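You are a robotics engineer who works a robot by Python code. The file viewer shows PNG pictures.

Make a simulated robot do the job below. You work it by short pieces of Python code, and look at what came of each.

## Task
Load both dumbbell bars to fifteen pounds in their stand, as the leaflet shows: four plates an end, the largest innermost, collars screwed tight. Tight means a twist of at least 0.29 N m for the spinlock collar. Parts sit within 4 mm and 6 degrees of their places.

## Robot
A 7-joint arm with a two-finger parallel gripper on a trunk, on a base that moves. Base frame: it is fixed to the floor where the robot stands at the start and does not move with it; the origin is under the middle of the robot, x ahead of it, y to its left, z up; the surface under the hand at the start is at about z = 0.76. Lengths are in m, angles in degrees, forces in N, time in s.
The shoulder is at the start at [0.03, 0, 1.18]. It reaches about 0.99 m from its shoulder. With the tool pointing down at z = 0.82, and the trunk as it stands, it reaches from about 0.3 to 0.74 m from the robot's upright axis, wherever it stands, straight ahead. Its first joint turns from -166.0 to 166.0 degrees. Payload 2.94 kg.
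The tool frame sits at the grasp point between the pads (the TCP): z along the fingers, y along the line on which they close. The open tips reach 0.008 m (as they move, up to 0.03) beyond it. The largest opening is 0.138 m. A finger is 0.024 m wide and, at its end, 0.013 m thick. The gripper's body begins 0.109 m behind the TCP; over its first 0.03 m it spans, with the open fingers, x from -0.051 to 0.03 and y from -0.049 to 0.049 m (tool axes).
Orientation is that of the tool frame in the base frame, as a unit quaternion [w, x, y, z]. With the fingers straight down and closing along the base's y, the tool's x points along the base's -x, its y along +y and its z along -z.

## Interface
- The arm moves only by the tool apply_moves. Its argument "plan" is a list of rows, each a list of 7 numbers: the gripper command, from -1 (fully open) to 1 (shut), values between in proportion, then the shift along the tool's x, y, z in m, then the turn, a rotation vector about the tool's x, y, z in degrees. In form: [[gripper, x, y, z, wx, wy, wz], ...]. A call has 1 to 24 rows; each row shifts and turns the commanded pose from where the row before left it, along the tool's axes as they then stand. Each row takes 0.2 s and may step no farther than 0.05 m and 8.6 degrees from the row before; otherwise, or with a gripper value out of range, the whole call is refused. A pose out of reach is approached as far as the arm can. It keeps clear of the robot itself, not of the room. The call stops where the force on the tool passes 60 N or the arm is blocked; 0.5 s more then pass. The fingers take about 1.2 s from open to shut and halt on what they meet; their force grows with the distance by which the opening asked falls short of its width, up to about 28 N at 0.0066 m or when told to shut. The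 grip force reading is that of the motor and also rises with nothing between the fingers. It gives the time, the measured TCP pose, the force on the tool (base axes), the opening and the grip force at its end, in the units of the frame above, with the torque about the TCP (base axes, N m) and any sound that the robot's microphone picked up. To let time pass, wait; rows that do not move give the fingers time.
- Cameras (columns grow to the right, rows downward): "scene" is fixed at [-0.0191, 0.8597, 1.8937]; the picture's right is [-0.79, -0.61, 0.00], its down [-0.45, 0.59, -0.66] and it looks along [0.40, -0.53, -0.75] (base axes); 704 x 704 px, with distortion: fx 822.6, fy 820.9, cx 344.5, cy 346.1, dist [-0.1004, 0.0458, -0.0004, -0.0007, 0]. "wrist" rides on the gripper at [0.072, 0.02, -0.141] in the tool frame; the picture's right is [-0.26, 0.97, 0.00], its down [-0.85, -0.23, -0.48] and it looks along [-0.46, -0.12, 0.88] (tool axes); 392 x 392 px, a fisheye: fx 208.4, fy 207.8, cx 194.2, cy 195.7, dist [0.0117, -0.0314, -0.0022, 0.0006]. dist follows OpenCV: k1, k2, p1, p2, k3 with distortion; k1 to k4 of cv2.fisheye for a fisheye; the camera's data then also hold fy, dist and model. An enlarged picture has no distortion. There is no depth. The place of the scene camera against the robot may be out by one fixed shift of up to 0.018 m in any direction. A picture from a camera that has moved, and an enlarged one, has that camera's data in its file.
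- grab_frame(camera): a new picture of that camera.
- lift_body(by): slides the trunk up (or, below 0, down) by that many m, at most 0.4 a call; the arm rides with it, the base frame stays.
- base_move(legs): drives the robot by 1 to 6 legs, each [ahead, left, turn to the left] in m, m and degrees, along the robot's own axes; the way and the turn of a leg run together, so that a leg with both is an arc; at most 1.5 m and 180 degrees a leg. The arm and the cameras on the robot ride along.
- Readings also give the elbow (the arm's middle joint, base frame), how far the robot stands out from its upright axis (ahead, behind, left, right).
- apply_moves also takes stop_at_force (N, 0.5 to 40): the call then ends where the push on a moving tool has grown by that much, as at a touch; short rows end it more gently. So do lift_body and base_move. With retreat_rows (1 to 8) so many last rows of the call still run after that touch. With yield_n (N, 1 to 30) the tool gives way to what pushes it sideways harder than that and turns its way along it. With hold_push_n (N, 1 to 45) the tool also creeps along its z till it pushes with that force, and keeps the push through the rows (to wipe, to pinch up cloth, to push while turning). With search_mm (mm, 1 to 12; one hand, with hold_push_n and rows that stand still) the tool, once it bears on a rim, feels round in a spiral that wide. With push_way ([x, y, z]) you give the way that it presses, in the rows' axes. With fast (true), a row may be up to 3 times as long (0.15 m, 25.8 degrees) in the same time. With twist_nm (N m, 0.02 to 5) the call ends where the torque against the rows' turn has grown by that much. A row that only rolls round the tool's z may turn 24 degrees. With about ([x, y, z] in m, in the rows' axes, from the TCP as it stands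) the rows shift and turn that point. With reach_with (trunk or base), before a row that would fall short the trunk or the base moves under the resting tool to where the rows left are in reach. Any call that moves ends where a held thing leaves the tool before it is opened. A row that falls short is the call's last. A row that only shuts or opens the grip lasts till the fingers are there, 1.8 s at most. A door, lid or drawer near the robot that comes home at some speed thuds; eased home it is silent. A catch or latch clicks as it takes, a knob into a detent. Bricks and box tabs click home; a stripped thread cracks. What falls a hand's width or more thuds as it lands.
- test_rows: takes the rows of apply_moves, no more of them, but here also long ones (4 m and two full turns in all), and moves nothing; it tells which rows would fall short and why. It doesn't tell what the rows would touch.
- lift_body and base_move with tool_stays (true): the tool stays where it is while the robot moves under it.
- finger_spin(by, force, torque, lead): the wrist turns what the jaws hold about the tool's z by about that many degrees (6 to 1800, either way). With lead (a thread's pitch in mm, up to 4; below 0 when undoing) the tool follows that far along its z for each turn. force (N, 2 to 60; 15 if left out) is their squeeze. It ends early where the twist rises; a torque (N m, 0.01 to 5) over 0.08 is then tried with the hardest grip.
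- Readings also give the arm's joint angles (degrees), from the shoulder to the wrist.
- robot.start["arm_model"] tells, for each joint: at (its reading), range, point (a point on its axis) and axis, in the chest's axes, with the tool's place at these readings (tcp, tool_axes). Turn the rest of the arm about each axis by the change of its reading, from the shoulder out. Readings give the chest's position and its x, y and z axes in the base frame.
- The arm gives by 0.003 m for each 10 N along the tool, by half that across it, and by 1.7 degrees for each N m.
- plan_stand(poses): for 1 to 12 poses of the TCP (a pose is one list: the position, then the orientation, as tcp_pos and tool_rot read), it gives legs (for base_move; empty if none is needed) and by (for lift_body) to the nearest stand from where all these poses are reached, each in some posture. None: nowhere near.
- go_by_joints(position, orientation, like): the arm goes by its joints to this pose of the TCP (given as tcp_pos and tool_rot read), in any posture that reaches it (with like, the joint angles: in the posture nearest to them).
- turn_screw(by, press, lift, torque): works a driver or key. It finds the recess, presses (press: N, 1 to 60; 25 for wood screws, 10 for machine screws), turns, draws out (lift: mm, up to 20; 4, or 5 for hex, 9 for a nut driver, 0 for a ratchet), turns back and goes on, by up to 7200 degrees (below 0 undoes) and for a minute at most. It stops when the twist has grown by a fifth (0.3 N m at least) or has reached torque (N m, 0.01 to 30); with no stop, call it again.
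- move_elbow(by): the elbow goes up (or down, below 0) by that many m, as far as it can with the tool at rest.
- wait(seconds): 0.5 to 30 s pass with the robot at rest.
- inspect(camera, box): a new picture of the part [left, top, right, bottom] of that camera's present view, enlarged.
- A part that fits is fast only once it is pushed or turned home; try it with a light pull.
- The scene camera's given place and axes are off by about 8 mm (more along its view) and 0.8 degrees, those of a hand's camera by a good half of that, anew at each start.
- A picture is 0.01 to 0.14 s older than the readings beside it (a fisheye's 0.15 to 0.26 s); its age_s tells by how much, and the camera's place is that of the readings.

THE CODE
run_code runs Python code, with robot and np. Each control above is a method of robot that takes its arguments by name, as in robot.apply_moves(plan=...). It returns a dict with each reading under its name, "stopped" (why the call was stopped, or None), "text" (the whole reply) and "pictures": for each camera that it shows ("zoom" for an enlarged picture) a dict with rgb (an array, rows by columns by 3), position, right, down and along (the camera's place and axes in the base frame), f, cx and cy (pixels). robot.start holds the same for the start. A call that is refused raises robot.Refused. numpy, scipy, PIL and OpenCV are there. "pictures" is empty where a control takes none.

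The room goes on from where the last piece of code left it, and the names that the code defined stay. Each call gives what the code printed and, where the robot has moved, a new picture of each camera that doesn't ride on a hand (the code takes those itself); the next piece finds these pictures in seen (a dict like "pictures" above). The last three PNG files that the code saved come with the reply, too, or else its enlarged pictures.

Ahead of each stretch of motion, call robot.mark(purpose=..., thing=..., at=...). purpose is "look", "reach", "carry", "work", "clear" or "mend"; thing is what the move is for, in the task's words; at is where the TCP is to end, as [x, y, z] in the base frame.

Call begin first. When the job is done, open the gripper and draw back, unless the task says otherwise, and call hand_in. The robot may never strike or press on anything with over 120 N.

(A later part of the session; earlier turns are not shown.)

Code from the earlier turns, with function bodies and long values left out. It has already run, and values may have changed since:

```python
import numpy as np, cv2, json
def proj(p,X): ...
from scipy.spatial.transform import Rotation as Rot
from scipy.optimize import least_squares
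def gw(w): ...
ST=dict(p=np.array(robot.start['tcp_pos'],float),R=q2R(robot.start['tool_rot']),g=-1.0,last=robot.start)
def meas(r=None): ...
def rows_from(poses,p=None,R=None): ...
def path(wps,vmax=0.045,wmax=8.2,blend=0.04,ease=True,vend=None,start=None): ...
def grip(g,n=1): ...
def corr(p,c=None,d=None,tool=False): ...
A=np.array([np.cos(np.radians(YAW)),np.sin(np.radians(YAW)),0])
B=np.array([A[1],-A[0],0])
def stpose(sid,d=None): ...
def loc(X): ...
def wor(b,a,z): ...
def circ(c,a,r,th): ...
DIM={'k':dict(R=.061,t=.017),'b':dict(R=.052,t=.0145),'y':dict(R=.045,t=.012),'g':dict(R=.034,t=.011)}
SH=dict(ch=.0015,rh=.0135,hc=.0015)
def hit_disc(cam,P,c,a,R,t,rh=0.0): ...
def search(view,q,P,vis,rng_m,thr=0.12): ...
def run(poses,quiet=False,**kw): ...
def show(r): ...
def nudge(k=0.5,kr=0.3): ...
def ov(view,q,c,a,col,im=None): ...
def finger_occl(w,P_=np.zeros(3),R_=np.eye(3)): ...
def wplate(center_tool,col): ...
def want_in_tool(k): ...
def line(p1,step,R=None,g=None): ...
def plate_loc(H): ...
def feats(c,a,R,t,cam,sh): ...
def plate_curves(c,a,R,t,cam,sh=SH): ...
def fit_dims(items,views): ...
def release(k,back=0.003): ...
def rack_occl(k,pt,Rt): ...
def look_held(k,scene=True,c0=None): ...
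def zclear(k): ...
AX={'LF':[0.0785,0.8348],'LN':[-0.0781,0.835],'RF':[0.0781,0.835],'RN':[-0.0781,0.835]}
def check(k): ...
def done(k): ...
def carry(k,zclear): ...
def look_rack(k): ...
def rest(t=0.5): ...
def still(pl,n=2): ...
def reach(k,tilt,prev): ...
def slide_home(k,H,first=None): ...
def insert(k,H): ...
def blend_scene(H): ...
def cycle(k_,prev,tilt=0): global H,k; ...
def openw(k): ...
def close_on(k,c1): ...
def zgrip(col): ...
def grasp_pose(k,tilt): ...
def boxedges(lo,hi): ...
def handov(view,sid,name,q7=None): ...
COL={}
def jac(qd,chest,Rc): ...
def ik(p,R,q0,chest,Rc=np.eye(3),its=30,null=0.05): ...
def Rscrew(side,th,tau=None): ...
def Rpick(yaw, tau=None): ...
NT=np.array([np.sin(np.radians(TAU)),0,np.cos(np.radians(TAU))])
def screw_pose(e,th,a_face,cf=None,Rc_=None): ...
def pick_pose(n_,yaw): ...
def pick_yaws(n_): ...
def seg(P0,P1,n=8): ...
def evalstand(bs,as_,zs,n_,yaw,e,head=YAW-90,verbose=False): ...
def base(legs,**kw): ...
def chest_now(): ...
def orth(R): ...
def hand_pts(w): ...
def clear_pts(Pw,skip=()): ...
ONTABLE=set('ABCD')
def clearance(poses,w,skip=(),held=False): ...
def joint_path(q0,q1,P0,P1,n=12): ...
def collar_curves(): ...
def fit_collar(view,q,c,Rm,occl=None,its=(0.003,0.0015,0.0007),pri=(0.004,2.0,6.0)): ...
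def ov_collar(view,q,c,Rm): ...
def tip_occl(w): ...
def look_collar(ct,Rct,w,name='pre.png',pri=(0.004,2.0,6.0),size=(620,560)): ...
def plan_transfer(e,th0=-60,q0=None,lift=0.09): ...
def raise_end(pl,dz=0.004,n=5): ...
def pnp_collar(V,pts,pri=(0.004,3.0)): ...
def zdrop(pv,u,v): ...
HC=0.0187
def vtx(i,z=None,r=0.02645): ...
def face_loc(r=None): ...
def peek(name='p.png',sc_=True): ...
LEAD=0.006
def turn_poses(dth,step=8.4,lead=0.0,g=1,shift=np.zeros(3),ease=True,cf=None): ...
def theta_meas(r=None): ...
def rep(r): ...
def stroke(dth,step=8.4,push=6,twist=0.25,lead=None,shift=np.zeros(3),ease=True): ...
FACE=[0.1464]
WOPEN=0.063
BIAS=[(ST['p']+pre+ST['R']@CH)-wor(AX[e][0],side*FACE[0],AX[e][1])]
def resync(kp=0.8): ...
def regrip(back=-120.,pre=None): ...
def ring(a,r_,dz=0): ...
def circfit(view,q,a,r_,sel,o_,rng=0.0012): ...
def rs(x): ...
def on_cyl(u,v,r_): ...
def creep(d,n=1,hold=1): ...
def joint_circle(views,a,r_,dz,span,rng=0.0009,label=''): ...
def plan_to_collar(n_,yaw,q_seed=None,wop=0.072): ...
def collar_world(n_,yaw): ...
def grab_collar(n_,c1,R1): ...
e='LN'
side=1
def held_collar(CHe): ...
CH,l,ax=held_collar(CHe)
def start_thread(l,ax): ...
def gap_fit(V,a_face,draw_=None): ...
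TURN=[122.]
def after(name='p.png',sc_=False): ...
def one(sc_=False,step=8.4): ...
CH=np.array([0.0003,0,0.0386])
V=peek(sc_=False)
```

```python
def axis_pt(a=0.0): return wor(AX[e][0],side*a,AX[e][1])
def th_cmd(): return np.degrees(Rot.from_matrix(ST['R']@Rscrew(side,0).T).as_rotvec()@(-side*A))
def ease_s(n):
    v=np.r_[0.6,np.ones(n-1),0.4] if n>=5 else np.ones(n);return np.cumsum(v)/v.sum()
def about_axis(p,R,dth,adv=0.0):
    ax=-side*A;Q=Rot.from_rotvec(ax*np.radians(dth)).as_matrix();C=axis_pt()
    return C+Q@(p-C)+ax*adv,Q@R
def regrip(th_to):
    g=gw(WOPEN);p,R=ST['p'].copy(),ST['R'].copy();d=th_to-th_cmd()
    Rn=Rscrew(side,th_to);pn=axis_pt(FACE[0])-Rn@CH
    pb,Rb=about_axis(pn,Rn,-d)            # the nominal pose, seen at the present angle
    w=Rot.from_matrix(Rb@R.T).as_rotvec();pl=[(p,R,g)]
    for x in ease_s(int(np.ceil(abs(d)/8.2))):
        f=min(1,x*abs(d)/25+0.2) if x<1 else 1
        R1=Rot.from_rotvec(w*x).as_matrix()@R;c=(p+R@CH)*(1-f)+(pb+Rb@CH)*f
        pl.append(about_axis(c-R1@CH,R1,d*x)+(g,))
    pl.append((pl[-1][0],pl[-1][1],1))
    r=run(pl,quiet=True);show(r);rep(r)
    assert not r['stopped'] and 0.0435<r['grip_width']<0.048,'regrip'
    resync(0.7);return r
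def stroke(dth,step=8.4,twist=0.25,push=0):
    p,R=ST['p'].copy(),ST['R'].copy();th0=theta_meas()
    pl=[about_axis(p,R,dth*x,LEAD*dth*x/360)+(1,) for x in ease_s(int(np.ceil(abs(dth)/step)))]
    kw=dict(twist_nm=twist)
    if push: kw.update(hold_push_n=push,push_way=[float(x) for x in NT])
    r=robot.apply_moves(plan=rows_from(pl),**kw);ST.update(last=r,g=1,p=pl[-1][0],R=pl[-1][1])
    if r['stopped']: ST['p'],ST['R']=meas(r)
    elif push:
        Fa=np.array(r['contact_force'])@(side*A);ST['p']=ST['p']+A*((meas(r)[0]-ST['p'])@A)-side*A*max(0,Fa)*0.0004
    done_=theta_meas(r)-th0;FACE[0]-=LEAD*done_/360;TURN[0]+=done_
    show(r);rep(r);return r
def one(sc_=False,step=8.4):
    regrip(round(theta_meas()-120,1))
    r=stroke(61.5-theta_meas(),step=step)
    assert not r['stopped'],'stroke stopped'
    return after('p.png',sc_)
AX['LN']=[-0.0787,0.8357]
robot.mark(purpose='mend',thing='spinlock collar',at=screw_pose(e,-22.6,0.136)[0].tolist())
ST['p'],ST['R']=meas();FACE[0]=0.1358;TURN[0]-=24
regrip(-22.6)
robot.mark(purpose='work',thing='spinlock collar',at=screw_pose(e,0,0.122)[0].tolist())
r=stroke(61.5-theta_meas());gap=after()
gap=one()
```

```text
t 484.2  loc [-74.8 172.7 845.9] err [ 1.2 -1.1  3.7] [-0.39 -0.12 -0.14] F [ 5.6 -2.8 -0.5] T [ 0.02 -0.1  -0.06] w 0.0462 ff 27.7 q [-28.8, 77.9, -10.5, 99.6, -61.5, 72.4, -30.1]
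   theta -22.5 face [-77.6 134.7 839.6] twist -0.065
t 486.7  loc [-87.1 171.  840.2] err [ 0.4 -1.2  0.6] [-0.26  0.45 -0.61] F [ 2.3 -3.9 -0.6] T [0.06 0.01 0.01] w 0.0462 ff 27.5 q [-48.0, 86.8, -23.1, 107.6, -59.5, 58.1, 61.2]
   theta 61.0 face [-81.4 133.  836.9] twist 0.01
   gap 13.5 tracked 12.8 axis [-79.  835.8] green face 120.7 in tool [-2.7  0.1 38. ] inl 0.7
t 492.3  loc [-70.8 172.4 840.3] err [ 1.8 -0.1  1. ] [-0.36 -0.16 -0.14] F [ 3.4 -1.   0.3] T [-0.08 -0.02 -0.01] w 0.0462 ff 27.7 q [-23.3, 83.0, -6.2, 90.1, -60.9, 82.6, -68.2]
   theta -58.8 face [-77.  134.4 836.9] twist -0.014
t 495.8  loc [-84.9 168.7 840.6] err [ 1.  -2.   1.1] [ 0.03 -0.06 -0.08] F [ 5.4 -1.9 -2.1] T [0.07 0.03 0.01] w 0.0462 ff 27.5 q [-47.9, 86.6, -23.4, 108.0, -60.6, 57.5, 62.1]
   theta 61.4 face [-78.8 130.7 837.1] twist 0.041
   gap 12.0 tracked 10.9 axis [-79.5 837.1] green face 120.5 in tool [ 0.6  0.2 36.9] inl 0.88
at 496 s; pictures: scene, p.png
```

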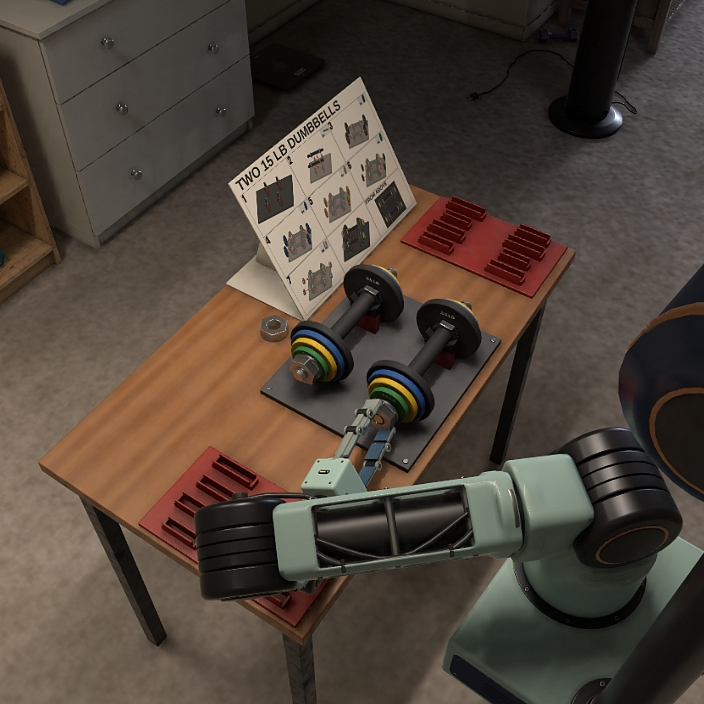

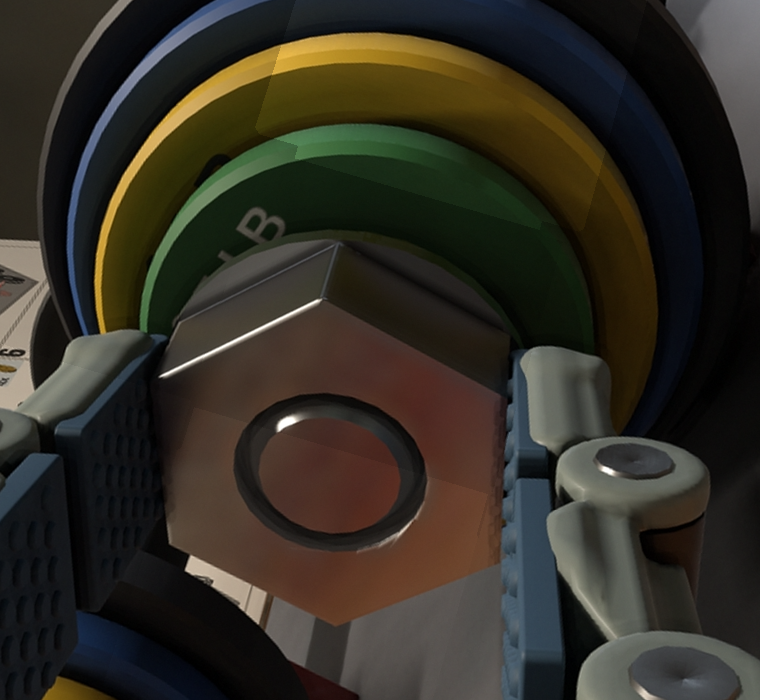

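```python
import inspect as _i
print(e,side,CH,FACE,TURN,AX,theta_meas())
```

```text
LN 1 [0.0003 0.     0.0386] [np.float64(0.1326776227281494)] [np.float64(1021.7328311990556)] {'LF': [0.0776, 0.8348], 'LN': [-0.0787, 0.8357], 'RF': [0.0781, 0.835], 'RN': [-0.0781, 0.835]} 61.44775560858519
at 496 s; pictures: none, as the robot has not moved
```

```python
robot.mark(purpose='work',thing='spinlock collar',at=screw_pose(e,0,0.122)[0].tolist())
one();one()
print(FACE,TURN)
```

```text
t 501.2  loc [-72.6 170.6 838.1] err [ 0.1 -0.  -1.3] [-0.26 -0.25 -0.45] F [ 0.   0.4 -0.2] T [-0.03 -0.02 -0.04] w 0.0462 ff 27.5 q [-23.1, 82.7, -6.2, 90.4, -60.8, 82.4, -67.7]
   theta -58.3 face [-78.9 132.7 834.6] twist -0.016
t 504.7  loc [-82.6 168.  838.4] err [ 1.6 -0.5 -1.2] [ 0.3   0.24 -0.06] F [ 3.5 -1.  -4. ] T [0.38 0.07 0.15] w 0.0462 ff 27.7 q [-47.2, 86.4, -23.2, 107.9, -61.3, 57.4, 62.2]
   theta 61.1 face [-76.4 130.1 834.7] twist 0.062
   gap 10.0 tracked 9.1 axis [-79.  835.9] green face 121.3 in tool [ 2.7  0.2 36.9] inl 0.92
t 510.6  loc [-72.4 168.9 839.4] err [0.3 0.1 0. ] [-0.03 -0.25 -0.22] F [0.2 0.4 0. ] T [ 0.06 -0.03 -0.03] w 0.0462 ff 27.7 q [-22.9, 82.7, -6.2, 90.4, -61.0, 82.3, -68.2]
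   theta -58.6 face [-78.6 131.  835.7] twist -0.033
t 514.4  loc [-84.5 166.6 838.9] err [ 0.5 -0.1 -0.3] [0.36 0.05 0.08] F [ 3.1 -0.7 -7.7] T [0.23 0.05 0.22] w 0.0462 ff 27.1 q [-47.1, 86.6, -23.0, 108.1, -61.9, 57.5, 63.0]
   theta 61.3 face [-78.2 128.7 835.2] twist 0.017
   gap 8.0 tracked 7.2 axis [-80. 836.] green face 121.7 in tool [ 1.8  0.3 37.3] inl 0.88
[np.float64(0.12893667802926317)] [np.float64(1261.0741118144524)]
at 514 s; pictures: scene, p.png
```

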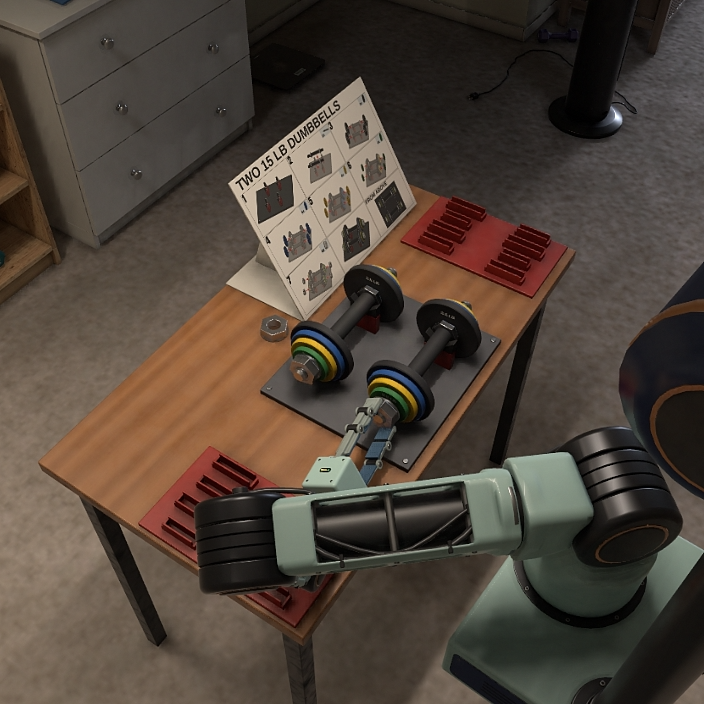

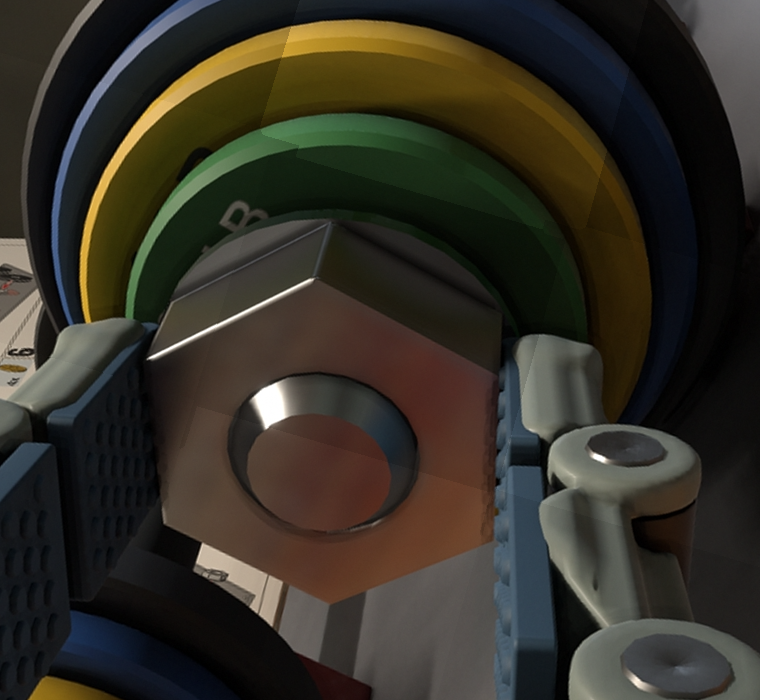

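```python
one();one()
print(FACE,TURN)
```

```text
t 520.4  loc [-72.7 168.2 839.1] err [-0.1  1.3 -0.3] [-0.03 -0.05 -0.22] F [-0.2 -0.2 -3.4] T [-0.07 -0.1   0.02] w 0.0462 ff 27.5 q [-22.8, 82.8, -6.1, 90.4, -61.3, 82.2, -68.0]
   theta -58.6 face [-78.9 130.3 835.4] twist -0.075
t 523.9  loc [-85.3 165.4 840.2] err [-0.2 -0.5  1.2] [-0.01 -0.32 -0.18] F [ 3.2 -0.6 -3.3] T [ 0.1   0.01 -0.04] w 0.0462 ff 27.7 q [-47.0, 86.9, -23.0, 107.8, -61.7, 57.8, 63.4]
   theta 61.8 face [-79.1 127.4 836.8] twist 0.003
   gap 8.7 tracked 5.3 axis [-80.6 837.1] green face 120.9 in tool [ 1.3  0.3 36.2] inl 0.88
t 529.3  loc [-71.9 167.  838.8] err [ 0.8  1.7 -0.6] [ 0.09 -0.35 -0.11] F [3.4 0.8 0.5] T [0.   0.   0.03] w 0.0462 ff 27.4 q [-22.9, 82.5, -6.3, 91.0, -61.5, 81.6, -67.2]
   theta -57.9 face [-78.  129.1 835. ] twist 0.01
t 532.9  loc [-84.8 164.8 839.8] err [-0.2  0.5  0.3] [-0.04  0.3   0.03] F [ 2.6  2.3 -4.5] T [ 0.39  0.04 -0.12] w 0.0462 ff 28.1 q [-47.3, 86.4, -23.5, 108.6, -61.8, 57.2, 62.6]
   theta 61.0 face [-78.6 126.9 836.4] twist 0.023
   gap 4.1 tracked 3.9 axis [-79.9 836.8] green face 121.6 in tool [ 1.9  0.3 39.6] inl 0.85
[np.float64(0.12548860425619093)] [np.float64(1500.3107777178875)]
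at 533 s; pictures: scene, p.png
```

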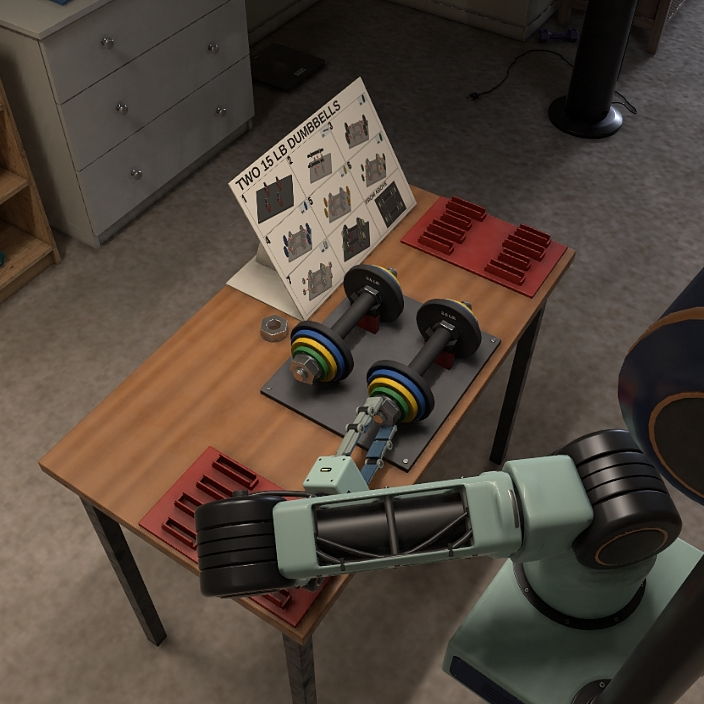

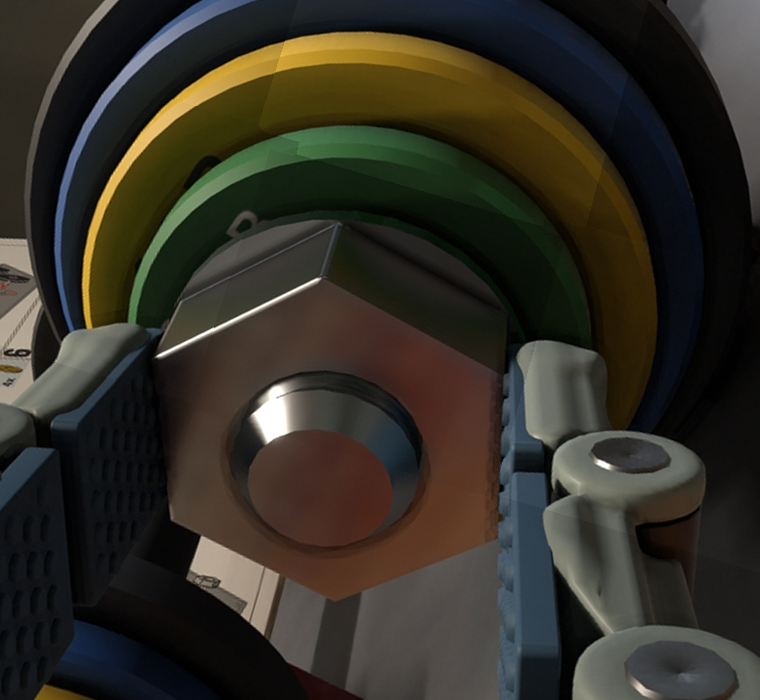

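```python
def slow_stroke(th_to,steps,twist=0.25):
    """one stroke; steps = (first, last) degrees a row, split in calls of <=24 rows without easing between"""
    p,R=ST['p'].copy(),ST['R'].copy();th0=theta_meas();dth=th_to-th0
    xs=[];x=0
    while x<dth:
        s=steps[0]+(steps[1]-steps[0])*min(1,x/(0.6*dth))
        if not xs: s*=0.6
        x+=s;xs.append(x)
    xs=np.array(xs)*dth/xs[-1]
    pl=[about_axis(p,R,x,LEAD*x/360)+(1,) for x in xs]
    k=int(np.ceil(len(pl)/24));sz=int(np.ceil(len(pl)/k))
    for i in range(0,len(pl),sz):
        ch=pl[i:i+sz]
        r=robot.apply_moves(plan=rows_from(ch),twist_nm=twist);ST.update(last=r,g=1,p=ch[-1][0],R=ch[-1][1])
        show(r);rep(r)
        if r['stopped']: ST['p'],ST['R']=meas(r);print(r['text']);break
    d=theta_meas(r)-th0;FACE[0]-=LEAD*d/360;TURN[0]+=d
    return r
regrip(round(theta_meas()-120,1))
r=slow_stroke(61.5,(8.4,4.2))
V=peek('p.png',True);gap_fit(V,FACE[0]);print(FACE,TURN)
```

```text
t 538.3  loc [-72.7 164.8 839.5] err [-0.   1.4  0.2] [ 0.07  0.16 -0.35] F [0.6 0.9 0.2] T [-0.13 -0.04 -0.23] w 0.0462 ff 27.8 q [-22.7, 82.1, -6.7, 91.3, -61.4, 81.5, -68.4]
   theta -59.2 face [-79.  126.9 835.8] twist -0.04
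t 543.5  loc [-84.6 162.3 839.5] err [0.4 0.1 0.6] [ 0.2  -0.25 -0.03] F [ 3.1 -0.5 -1.8] T [0.05 0.02 0.07] w 0.0462 ff 27.0 q [-47.2, 86.9, -23.8, 108.6, -62.1, 56.8, 63.6]
   theta 61.9 face [-78.3 124.4 836. ] twist 0.016
   gap 3.9 tracked 1.9 axis [-80.2 836.5] green face 122.4 in tool [ 1.7  0.4 36.3] inl 0.82
[np.float64(0.12347162840656506)] [np.float64(1621.32932869544)]
at 543 s; pictures: scene, p.png
```

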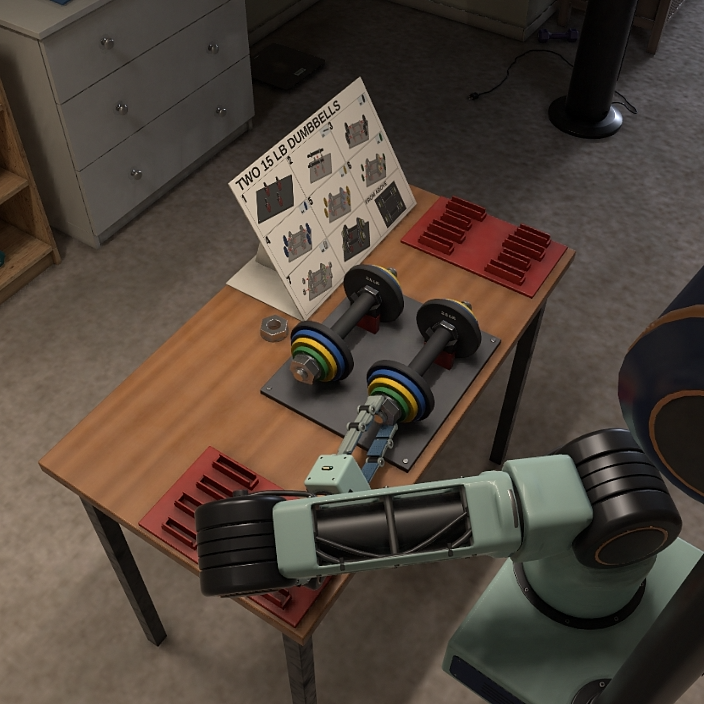

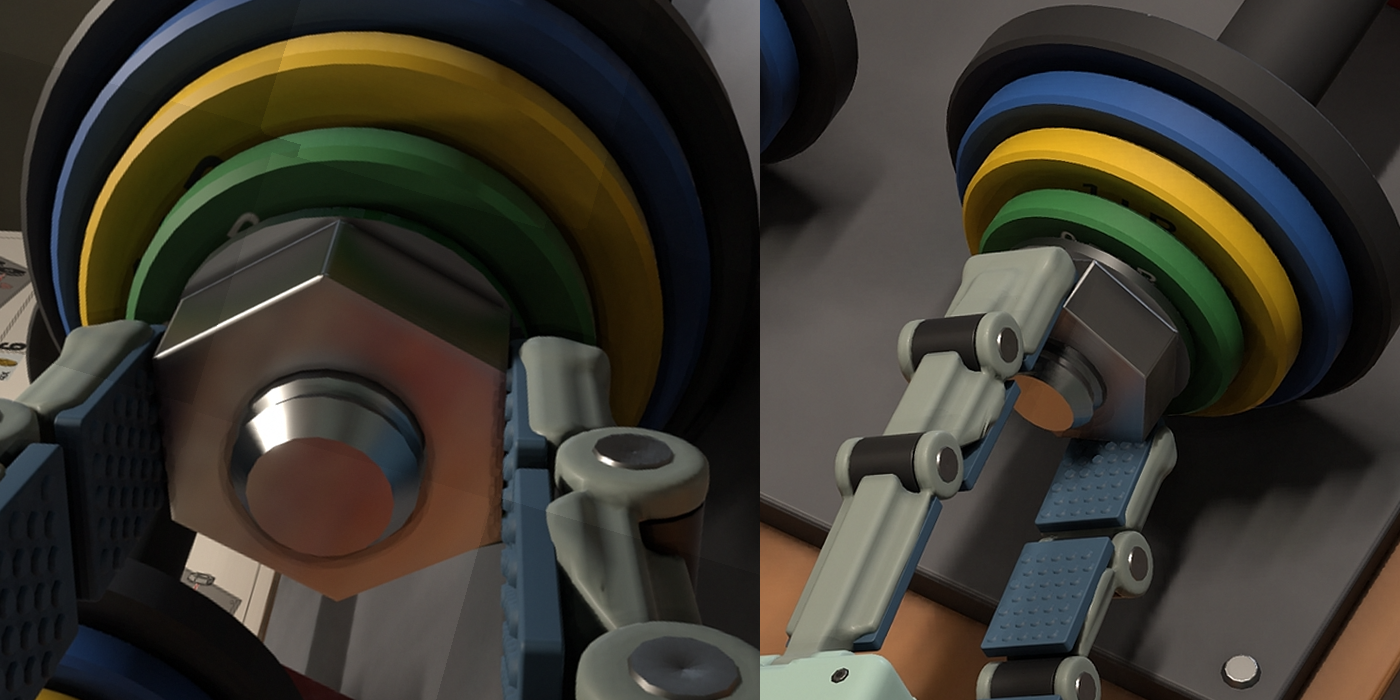

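```python
regrip(round(theta_meas()-120,1))
r=slow_stroke(61.5,(3.2,2.8))
V=peek('p.png',True);gap_fit(V,FACE[0]);print(FACE,TURN)
```

```text
t 549.1  loc [-71.8 161.1 838.8] err [ 0.9 -0.3 -0.6] [-0.14  0.11 -0.01] F [-0.3  0.2  0.9] T [ 0.13  0.   -0.02] w 0.0462 ff 27.9 q [-22.9, 82.3, -7.0, 91.5, -61.7, 81.1, -67.5]
   theta -58.2 face [-77.8 123.2 835.2] twist -0.006
t 550.6 STOP loc [-74.2 161.8 840.7] err [ 4.2  1.7 -2.4] [-0.19 50.28 -0.01] F [-0.2  0.2 -0.5] T [ 0.11 -0.25  0.04] w 0.0462 ff 27.9 q [-24.5, 80.8, -8.5, 94.2, -61.4, 77.5, -55.9]
   > stopped in row 6: the torque grew by the amount asked; the commanded pose is now the measured one
   theta -46.8 face [-79.3 123.8 836. ] twist -0.247
clock: 550.6
tcp_pos: [0.4172, 0.2258, 0.8407]
tool_rot: [0.623, 0.689, -0.297, 0.219]
contact_force: [-0.2, 0.2, -0.5]
ft_torque: [0.13, -0.24, 0.04]
grip_width: 0.0462
finger_force: 27.9
joint angles: [-24.5, 80.8, -8.5, 94.2, -61.4, 77.5, -55.9]
elbow: [0.3563, 0.5157, 1.2151]
joints allow a turn about the tool's z of: [280.0, -120.0]
trunk travel left (down, up): [-0.413, 0.04]
robot x, y, heading: [-0.0059, 0.3722, -0.3]
stands out: [0.492, 0.283, 0.283, 0.283]
chest position: [-0.0043, 0.3744, 1.1925]
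chest axes: [[1.0, -0.0063, 0.0], [0.0063, 1.0, -0.0001], [0.0, 0.0001, 1.0]]
stopped in row 6: the torque grew by the amount asked; the commanded pose is now the measured one
   gap 1.1 tracked 1.7 axis [-78.8 836.6] green face 121.6 in tool [ 1.2  0.  39.4] inl 0.98
[np.float64(0.12328165693571304)] [np.float64(1632.7276169465613)]
at 551 s; pictures: scene, p.png
```

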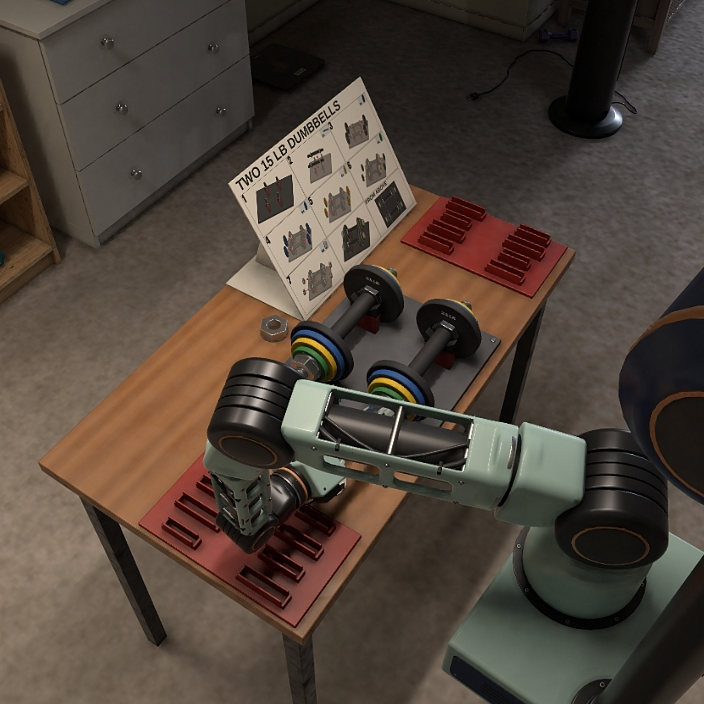

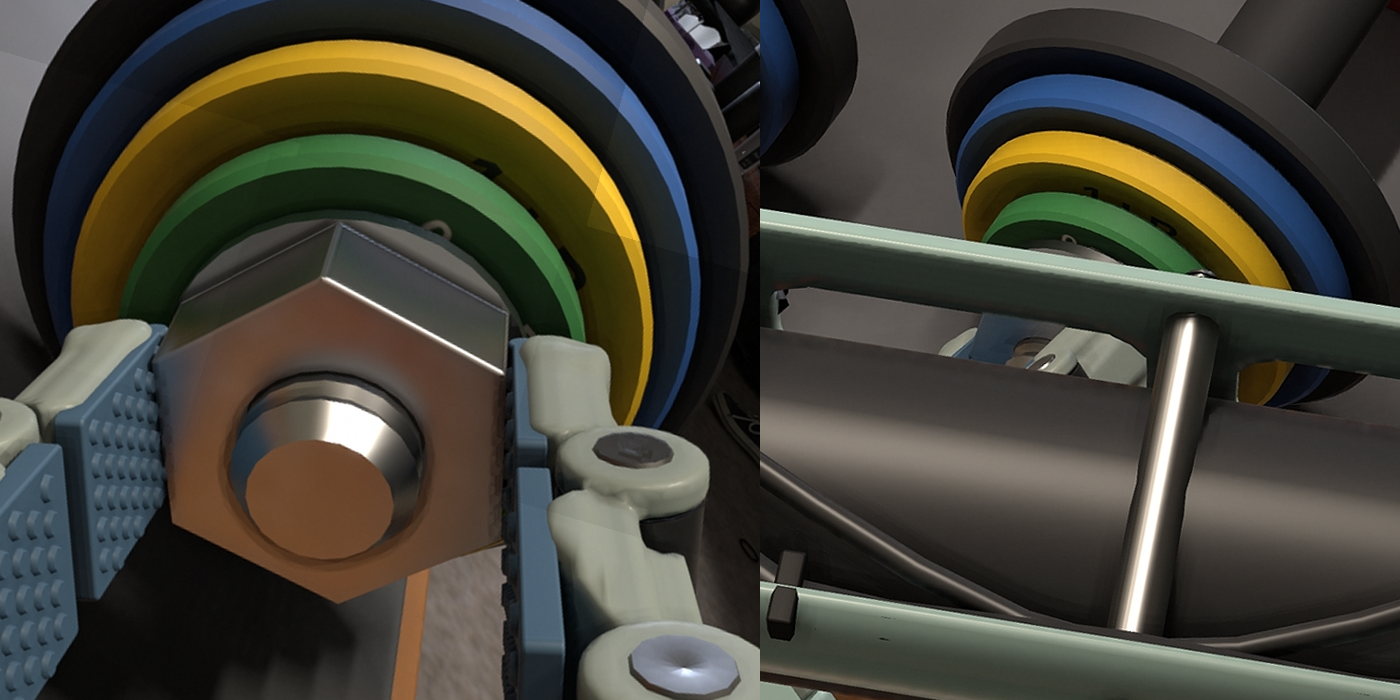

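```python
def tighten(goal=0.38,maxn=10):
    ST['p'],ST['R']=meas();tw=creep(1.0)
    for i in range(maxn):
        if tw>=goal: break
        tw=creep(1.0 if tw<0.05 else 0.7)
    return tw
tw=tighten();print(tw)
```

```text
t 551.1 cmd -45.8 theta -46.81 twist -0.102 F [0.4, -0.3, -0.8] T [-0.02, -0.11, 0.13] w 0.0462  []
t 551.6 cmd -44.8 theta -46.76 twist 0.56 F [0.7, 0.8, 0.9] T [-0.03, 0.56, -0.08] w 0.0462  []
0.5596911645818191
at 552 s; pictures: scene
```

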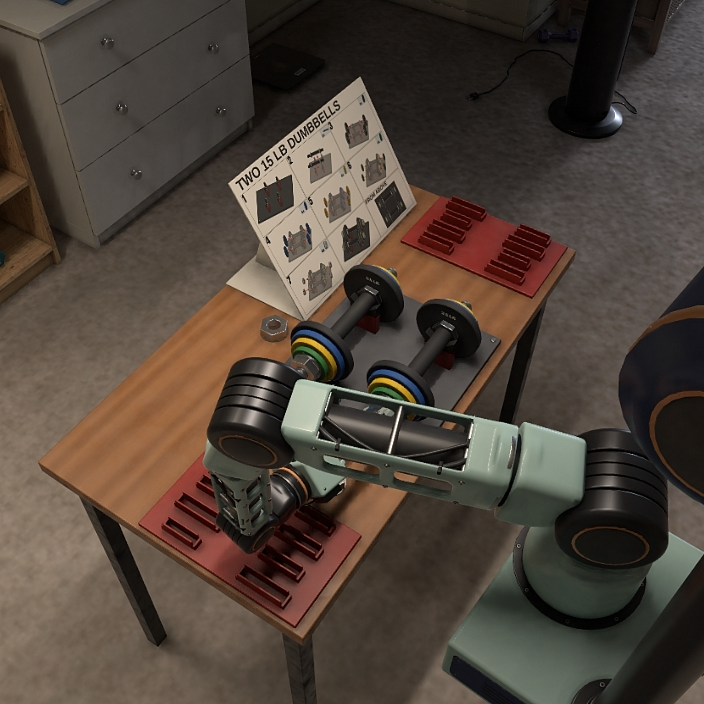

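```python
print({k:(np.round(loc(v['c'])*1000,1),v.get('vang')) for k,v in COL.items()},ONTABLE)
g0=ST['g'];ST['g']=gw(WOPEN)
plC,ppC=plan_to_collar('C',-56.3)
print(len(plC),clearance(plC,0.072,skip=('C',)))
print(clearance([ppC],0.072,skip=('C',)),clearance([ppC],0.046,skip=('C',)))
rows=rows_from(plC)
print(robot.test_rows(plan=rows[:24])['text'])
ST['g']=g0
```

```text
{'A': (array([214.3, 425.7, 779.2]), np.float64(8.661239120181577)), 'B': (array([-54. , 254.5, 779.2]), np.float64(13.932936803449138)), 'C': (array([215.9,  38.8, 779.2]), np.float64(3.719739410408333)), 'D': (array([246.9, 132.1, 779.2]), np.float64(27.82079535277111))} {'B', 'C'}
[-29.  73.  -6.  99. -58.  82. -56.] [14. 74. -8. 41.  1. 57. 40.] 2.0464684733941938e-07 1.0923722785689963e-05
28 {'table': (0.036, 27), 'stand': (0.03, 27), 'rack': (0.028, 0), 'bells': (-0.007, 18), 'leaf': (0.026, 27), 'colB': (0.027, 0)}
{'table': (0.008, 0), 'stand': (0.017, 0), 'bells': (0.037, 0), 'leaf': (0.018, 0)} {'table': (0.006, 0), 'stand': (0.028, 0), 'bells': (0.037, 0), 'leaf': (0.021, 0)}
every row is in reach
at 552 s; pictures: scene
```

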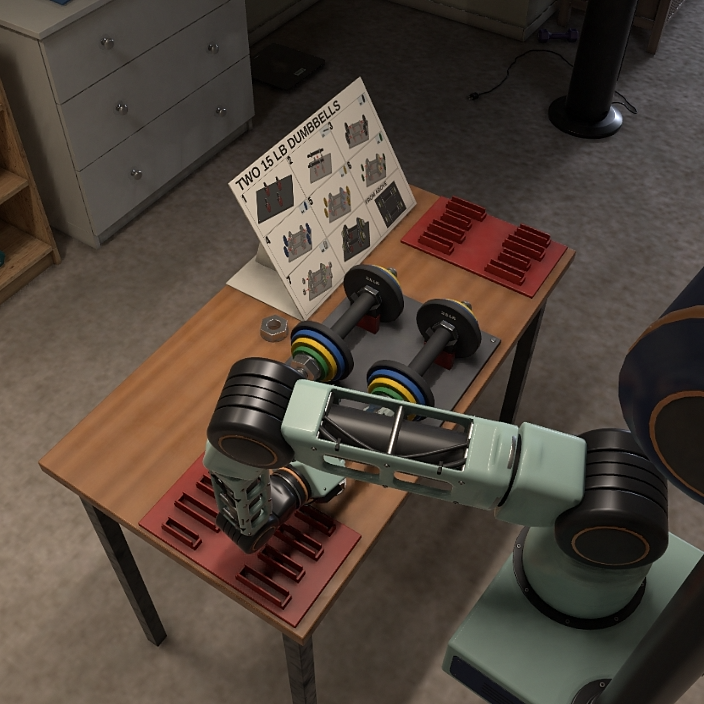

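```python
def plan_to_collar2(n_,yaw,q_seed=None,wop=0.072,bump=0.05,upz=0.09):
    ch,Rc=chest_now();qn=ST['last']['joint angles'];g=gw(wop)
    pp=pick_pose(n_,yaw);out=(ST['p']+side*A*0.028+[0,0,0.012],ST['R']);out2=(ST['p']+side*A*0.05+[0,0,0.05],ST['R'])
    qa,er=ik(*out2,qn,ch,Rc,its=20,null=0.0)
    up=(pp[0]+[0,0,upz],pp[1])
    qb,er2=ik(*up,q_seed or [0,65,10,60,-10,50,0],ch,Rc,its=40,null=0.0);print(np.round(qa),np.round(qb),er,er2)
    jp=joint_path(qa,qb,out2,up,n=8);wps=[(out[0],out[1],ST['g']),(out2[0],out2[1],g)]
    for i,(p,R) in enumerate(jp):
        s=(i+1)/8;p=p.copy();p[2]=max(p[2],out2[0][2]*(1-s)+up[0][2]*s+bump*np.sin(np.pi*s**1.3))
        wps.append((p,R,g))
    wps.append((pp[0]+[0,0,0.028],pp[1],g))
    return path(wps,vmax=0.045,blend=0.02),pp
g0=ST['g'];ST['g']=gw(WOPEN)
plC,ppC=plan_to_collar2('C',-56.3,bump=0.07)
print(len(plC),clearance(plC,0.072,skip=('C',)))
for i,(p,R,g) in enumerate(plC): print(i,np.round(loc(p)*1000),np.round(R[:,2],2),clearance([(p,R)],0.072,skip=('C',)))
sub=plC[1::2]+[plC[-1],(ppC[0],ppC[1],plC[-1][2])]
print(robot.test_rows(plan=rows_from(sub))['text'])
ST['g']=g0
```

```text
[-29.  73.  -6.  99. -58.  82. -56.] [14. 73. -8. 41.  1. 57. 40.] 2.0464684733941938e-07 9.858181078087435e-06
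28 {'table': (0.036, 27), 'stand': (0.03, 27), 'rack': (0.028, 0), 'bells': (0.016, 0), 'leaf': (0.026, 27), 'colB': (0.027, 0)}
0 [-74. 184. 851.] [-0.06 -0.99 -0.13] {'table': (0.041, 0), 'stand': (0.034, 0), 'rack': (0.028, 0), 'bells': (0.016, 0), 'colB': (0.027, 0)}
1 [-74. 208. 885.] [-0.06 -0.99 -0.13] {'rack': (0.059, 0), 'bells': (0.031, 0), 'colB': (0.056, 0)}
2 [-72. 209. 895.] [-0.12 -0.98 -0.17] {'bells': (0.036, 0)}
3 [-69. 206. 900.] [-0.18 -0.96 -0.22] {'bells': (0.038, 0)}
4 [-65. 203. 905.] [-0.22 -0.94 -0.27] {'bells': (0.042, 0)}
5 [-59. 200. 912.] [-0.27 -0.91 -0.32] {'bells': (0.05, 0)}
6 [-53. 198. 918.] [-0.31 -0.87 -0.37] {'bells': (0.058, 0)}
7 [-47. 195. 925.] [-0.34 -0.84 -0.43] {}
8 [-37. 193. 931.] [-0.37 -0.8  -0.48] {}
9 [-28. 190. 938.] [-0.39 -0.76 -0.53] {}
10 [-18. 187. 944.] [-0.4  -0.71 -0.58] {}
11 [ -5. 183. 948.] [-0.41 -0.66 -0.63] {}
12 [  8. 180. 953.] [-0.41 -0.62 -0.67] {}
13 [ 21. 175. 956.] [-0.4  -0.57 -0.72] {}
14 [ 36. 169. 957.] [-0.39 -0.52 -0.76] {'bells': (0.057, 0)}
15 [ 51. 163. 958.] [-0.36 -0.48 -0.8 ] {'bells': (0.054, 0)}
16 [ 67. 156. 958.] [-0.34 -0.43 -0.84] {'bells': (0.051, 0)}
17 [ 84. 147. 954.] [-0.3  -0.39 -0.87] {'bells': (0.045, 0)}
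18 [101. 138. 950.] [-0.27 -0.35 -0.9 ] {'bells': (0.041, 0)}
19 [118. 128. 946.] [-0.22 -0.31 -0.93] {'bells': (0.038, 0)}
20 [135. 116. 938.] [-0.17 -0.27 -0.95] {'bells': (0.029, 0)}
21 [152. 103. 929.] [-0.12 -0.24 -0.96] {'bells': (0.024, 0)}
22 [169.  89. 920.] [-0.06 -0.21 -0.97] {'bells': (0.025, 0)}
23 [185.  73. 909.] [-0.   -0.19 -0.98] {'bells': (0.033, 0)}
24 [201.  57. 897.] [ 0.06 -0.17 -0.98] {'bells': (0.046, 0)}
25 [213.  45. 877.] [ 0.11 -0.16 -0.98] {'bells': (0.056, 0), 'leaf': (0.045, 0)}
26 [213.  44. 842.] [ 0.11 -0.16 -0.98] {'table': (0.051, 0), 'stand': (0.044, 0), 'bells': (0.05, 0), 'leaf': (0.03, 0)}
27 [213.  44. 826.] [ 0.11 -0.16 -0.98] {'table': (0.036, 0), 'stand': (0.03, 0), 'bells': (0.046, 0), 'leaf': (0.026, 0)}
every row is in reach
at 552 s; pictures: scene
```

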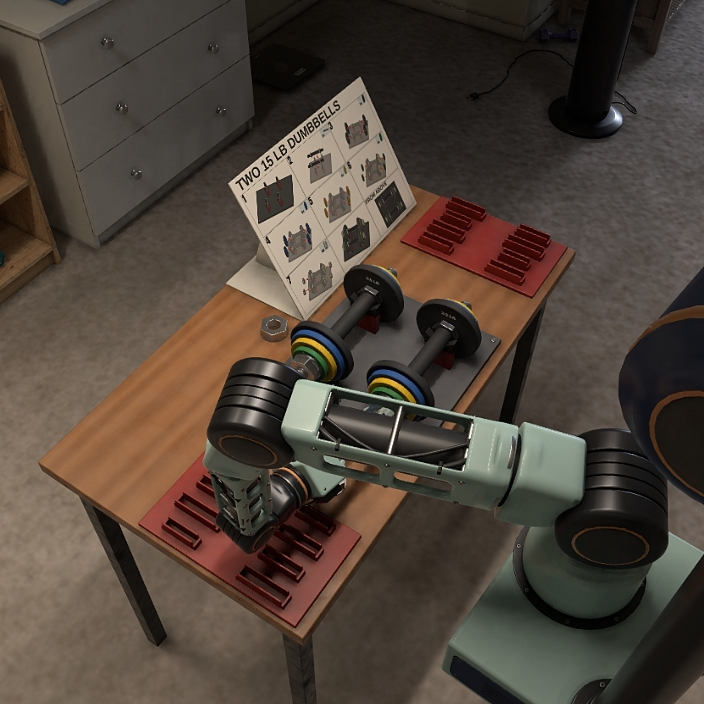

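```python
robot.mark(purpose='clear',thing='spinlock collar',at=(ST['p']+side*A*0.05+[0,0,0.05]).tolist())
r=grip(gw(WOPEN))
nudge(0.5,0.5)
plC,ppC=plan_to_collar2('C',-56.3,bump=0.07)
plC=[(ST['p']+side*A*0.009+[0,0,0.002],ST['R'],ST['g'])]+plC
robot.mark(purpose='reach',thing='spinlock collar',at=ppC[0].tolist())
r=run(still(plC))
pt,Rt=meas();cw,Rw=collar_world('C',-56.3)
c1,R1,fr,V=look_collar(Rt.T@(cw-pt),Rt.T@Rw,0.072,pri=(0.004,0.5,4))
```

```text
t 552.4  loc [-74.3 161.8 840.8] err [ 0.1  0.  -0.1] [0.18 0.75 0.23] F [ 0.   0.2 -0.1] T [-0.   -0.01 -0.01] w 0.0636 ff 0.0 q [-24.7, 80.6, -8.7, 94.7, -61.5, 77.0, -54.5]
   > mean force: [0.23, 0.07, 0.44]
[-29.  73.  -6.  99. -58.  82. -56.] [14. 73. -8. 41.  1. 58. 40.] 1.9753394102300488e-07 1.005172957913554e-05
t 556.1  loc [ 38.3 168.1 956.6] err [ 2.  -1.  -0.6] [ 0.06  0.43 -0.23] F [ 0.8 -0.2  0.1] T [ 0.01 -0.   -0.02] w 0.0721 ff 0.1 q [-9.1, 57.0, -13.7, 73.1, -21.1, 77.2, -12.4]
t 559.2  loc [213.9  43.  823.2] err [ 1.1 -1.2 -2.9] [-0.23  0.2  -0.2 ] F [ 0.   0.  -0.1] T [-0.02  0.    0.  ] w 0.0721 ff 0.1 q [12.0, 80.6, -15.1, 36.3, 8.7, 55.7, 38.3]
   > mean force: [0.4, -0.04, -0.27]
collar in tool [ 7.5 -0.  62.4] -> [ 8.5 -0.3 57.5] rot [-0.5  1.7  0.2] 0.68 136 loc [214.7  40.5 765.2]
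at 559 s; pictures: scene, pre.png
```

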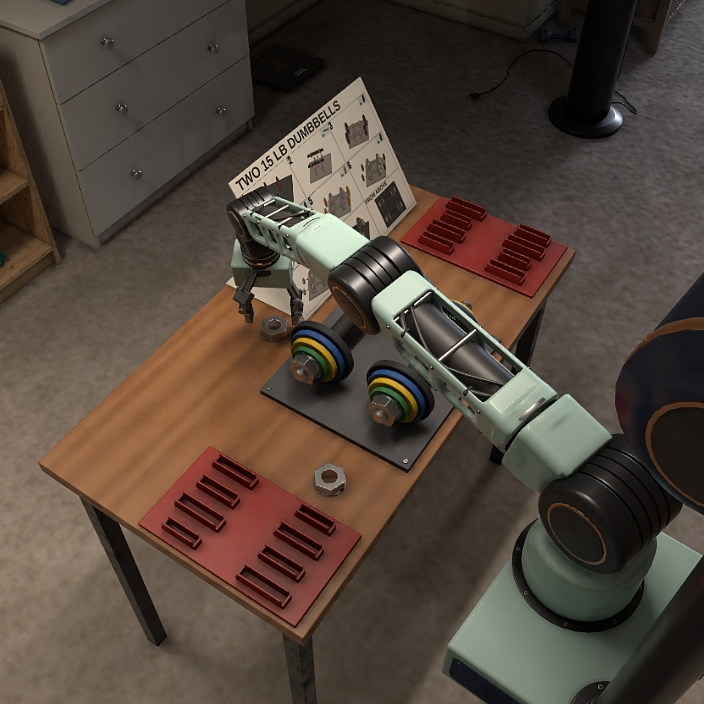

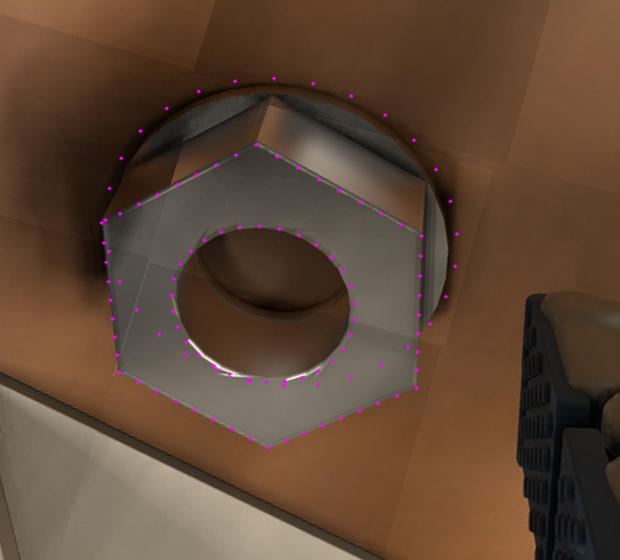

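```python
CHe=grab_collar('C',c1,R1)
print(ST['last']['joint angles'],ST['last']['chest position'],ST['last']['contact_force'])
V=peek('p.png',True)
```

```text
collar [215.6  37.1 759.7] target [212.7  42.7 798.1]
t 560.7  loc [211.6  43.6 798.6] err [-0.4  0.1 -1.5] [-0.23  0.2   0.02] F [-0.3  0.8  0.6] T [-0.01 -0.03  0.01] w 0.0664 ff 0.1 q [12.2, 83.1, -15.0, 35.3, 8.8, 54.2, 38.5]
  off (tool) [-1.2  0.5  0.7]
t 561.7  loc [211.6  43.8 798.6] err [-0.4  0.3 -1.5] [-0.23  0.2   0.02] F [-0.1  0.7  0.2] T [0.   0.01 0.  ] w 0.0462 ff 27.8 q [12.2, 83.1, -14.9, 35.3, 8.8, 54.2, 38.5]
   > mean force: [0.16, -0.01, 0.05]
  expected in hand [-0.4  0.  38.9]
[12.2, 83.1, -14.9, 35.3, 8.8, 54.2, 38.5] [-0.0041, 0.3736, 1.1864] [-0.1, 0.7, 0.2]
at 562 s; pictures: scene, p.png
```

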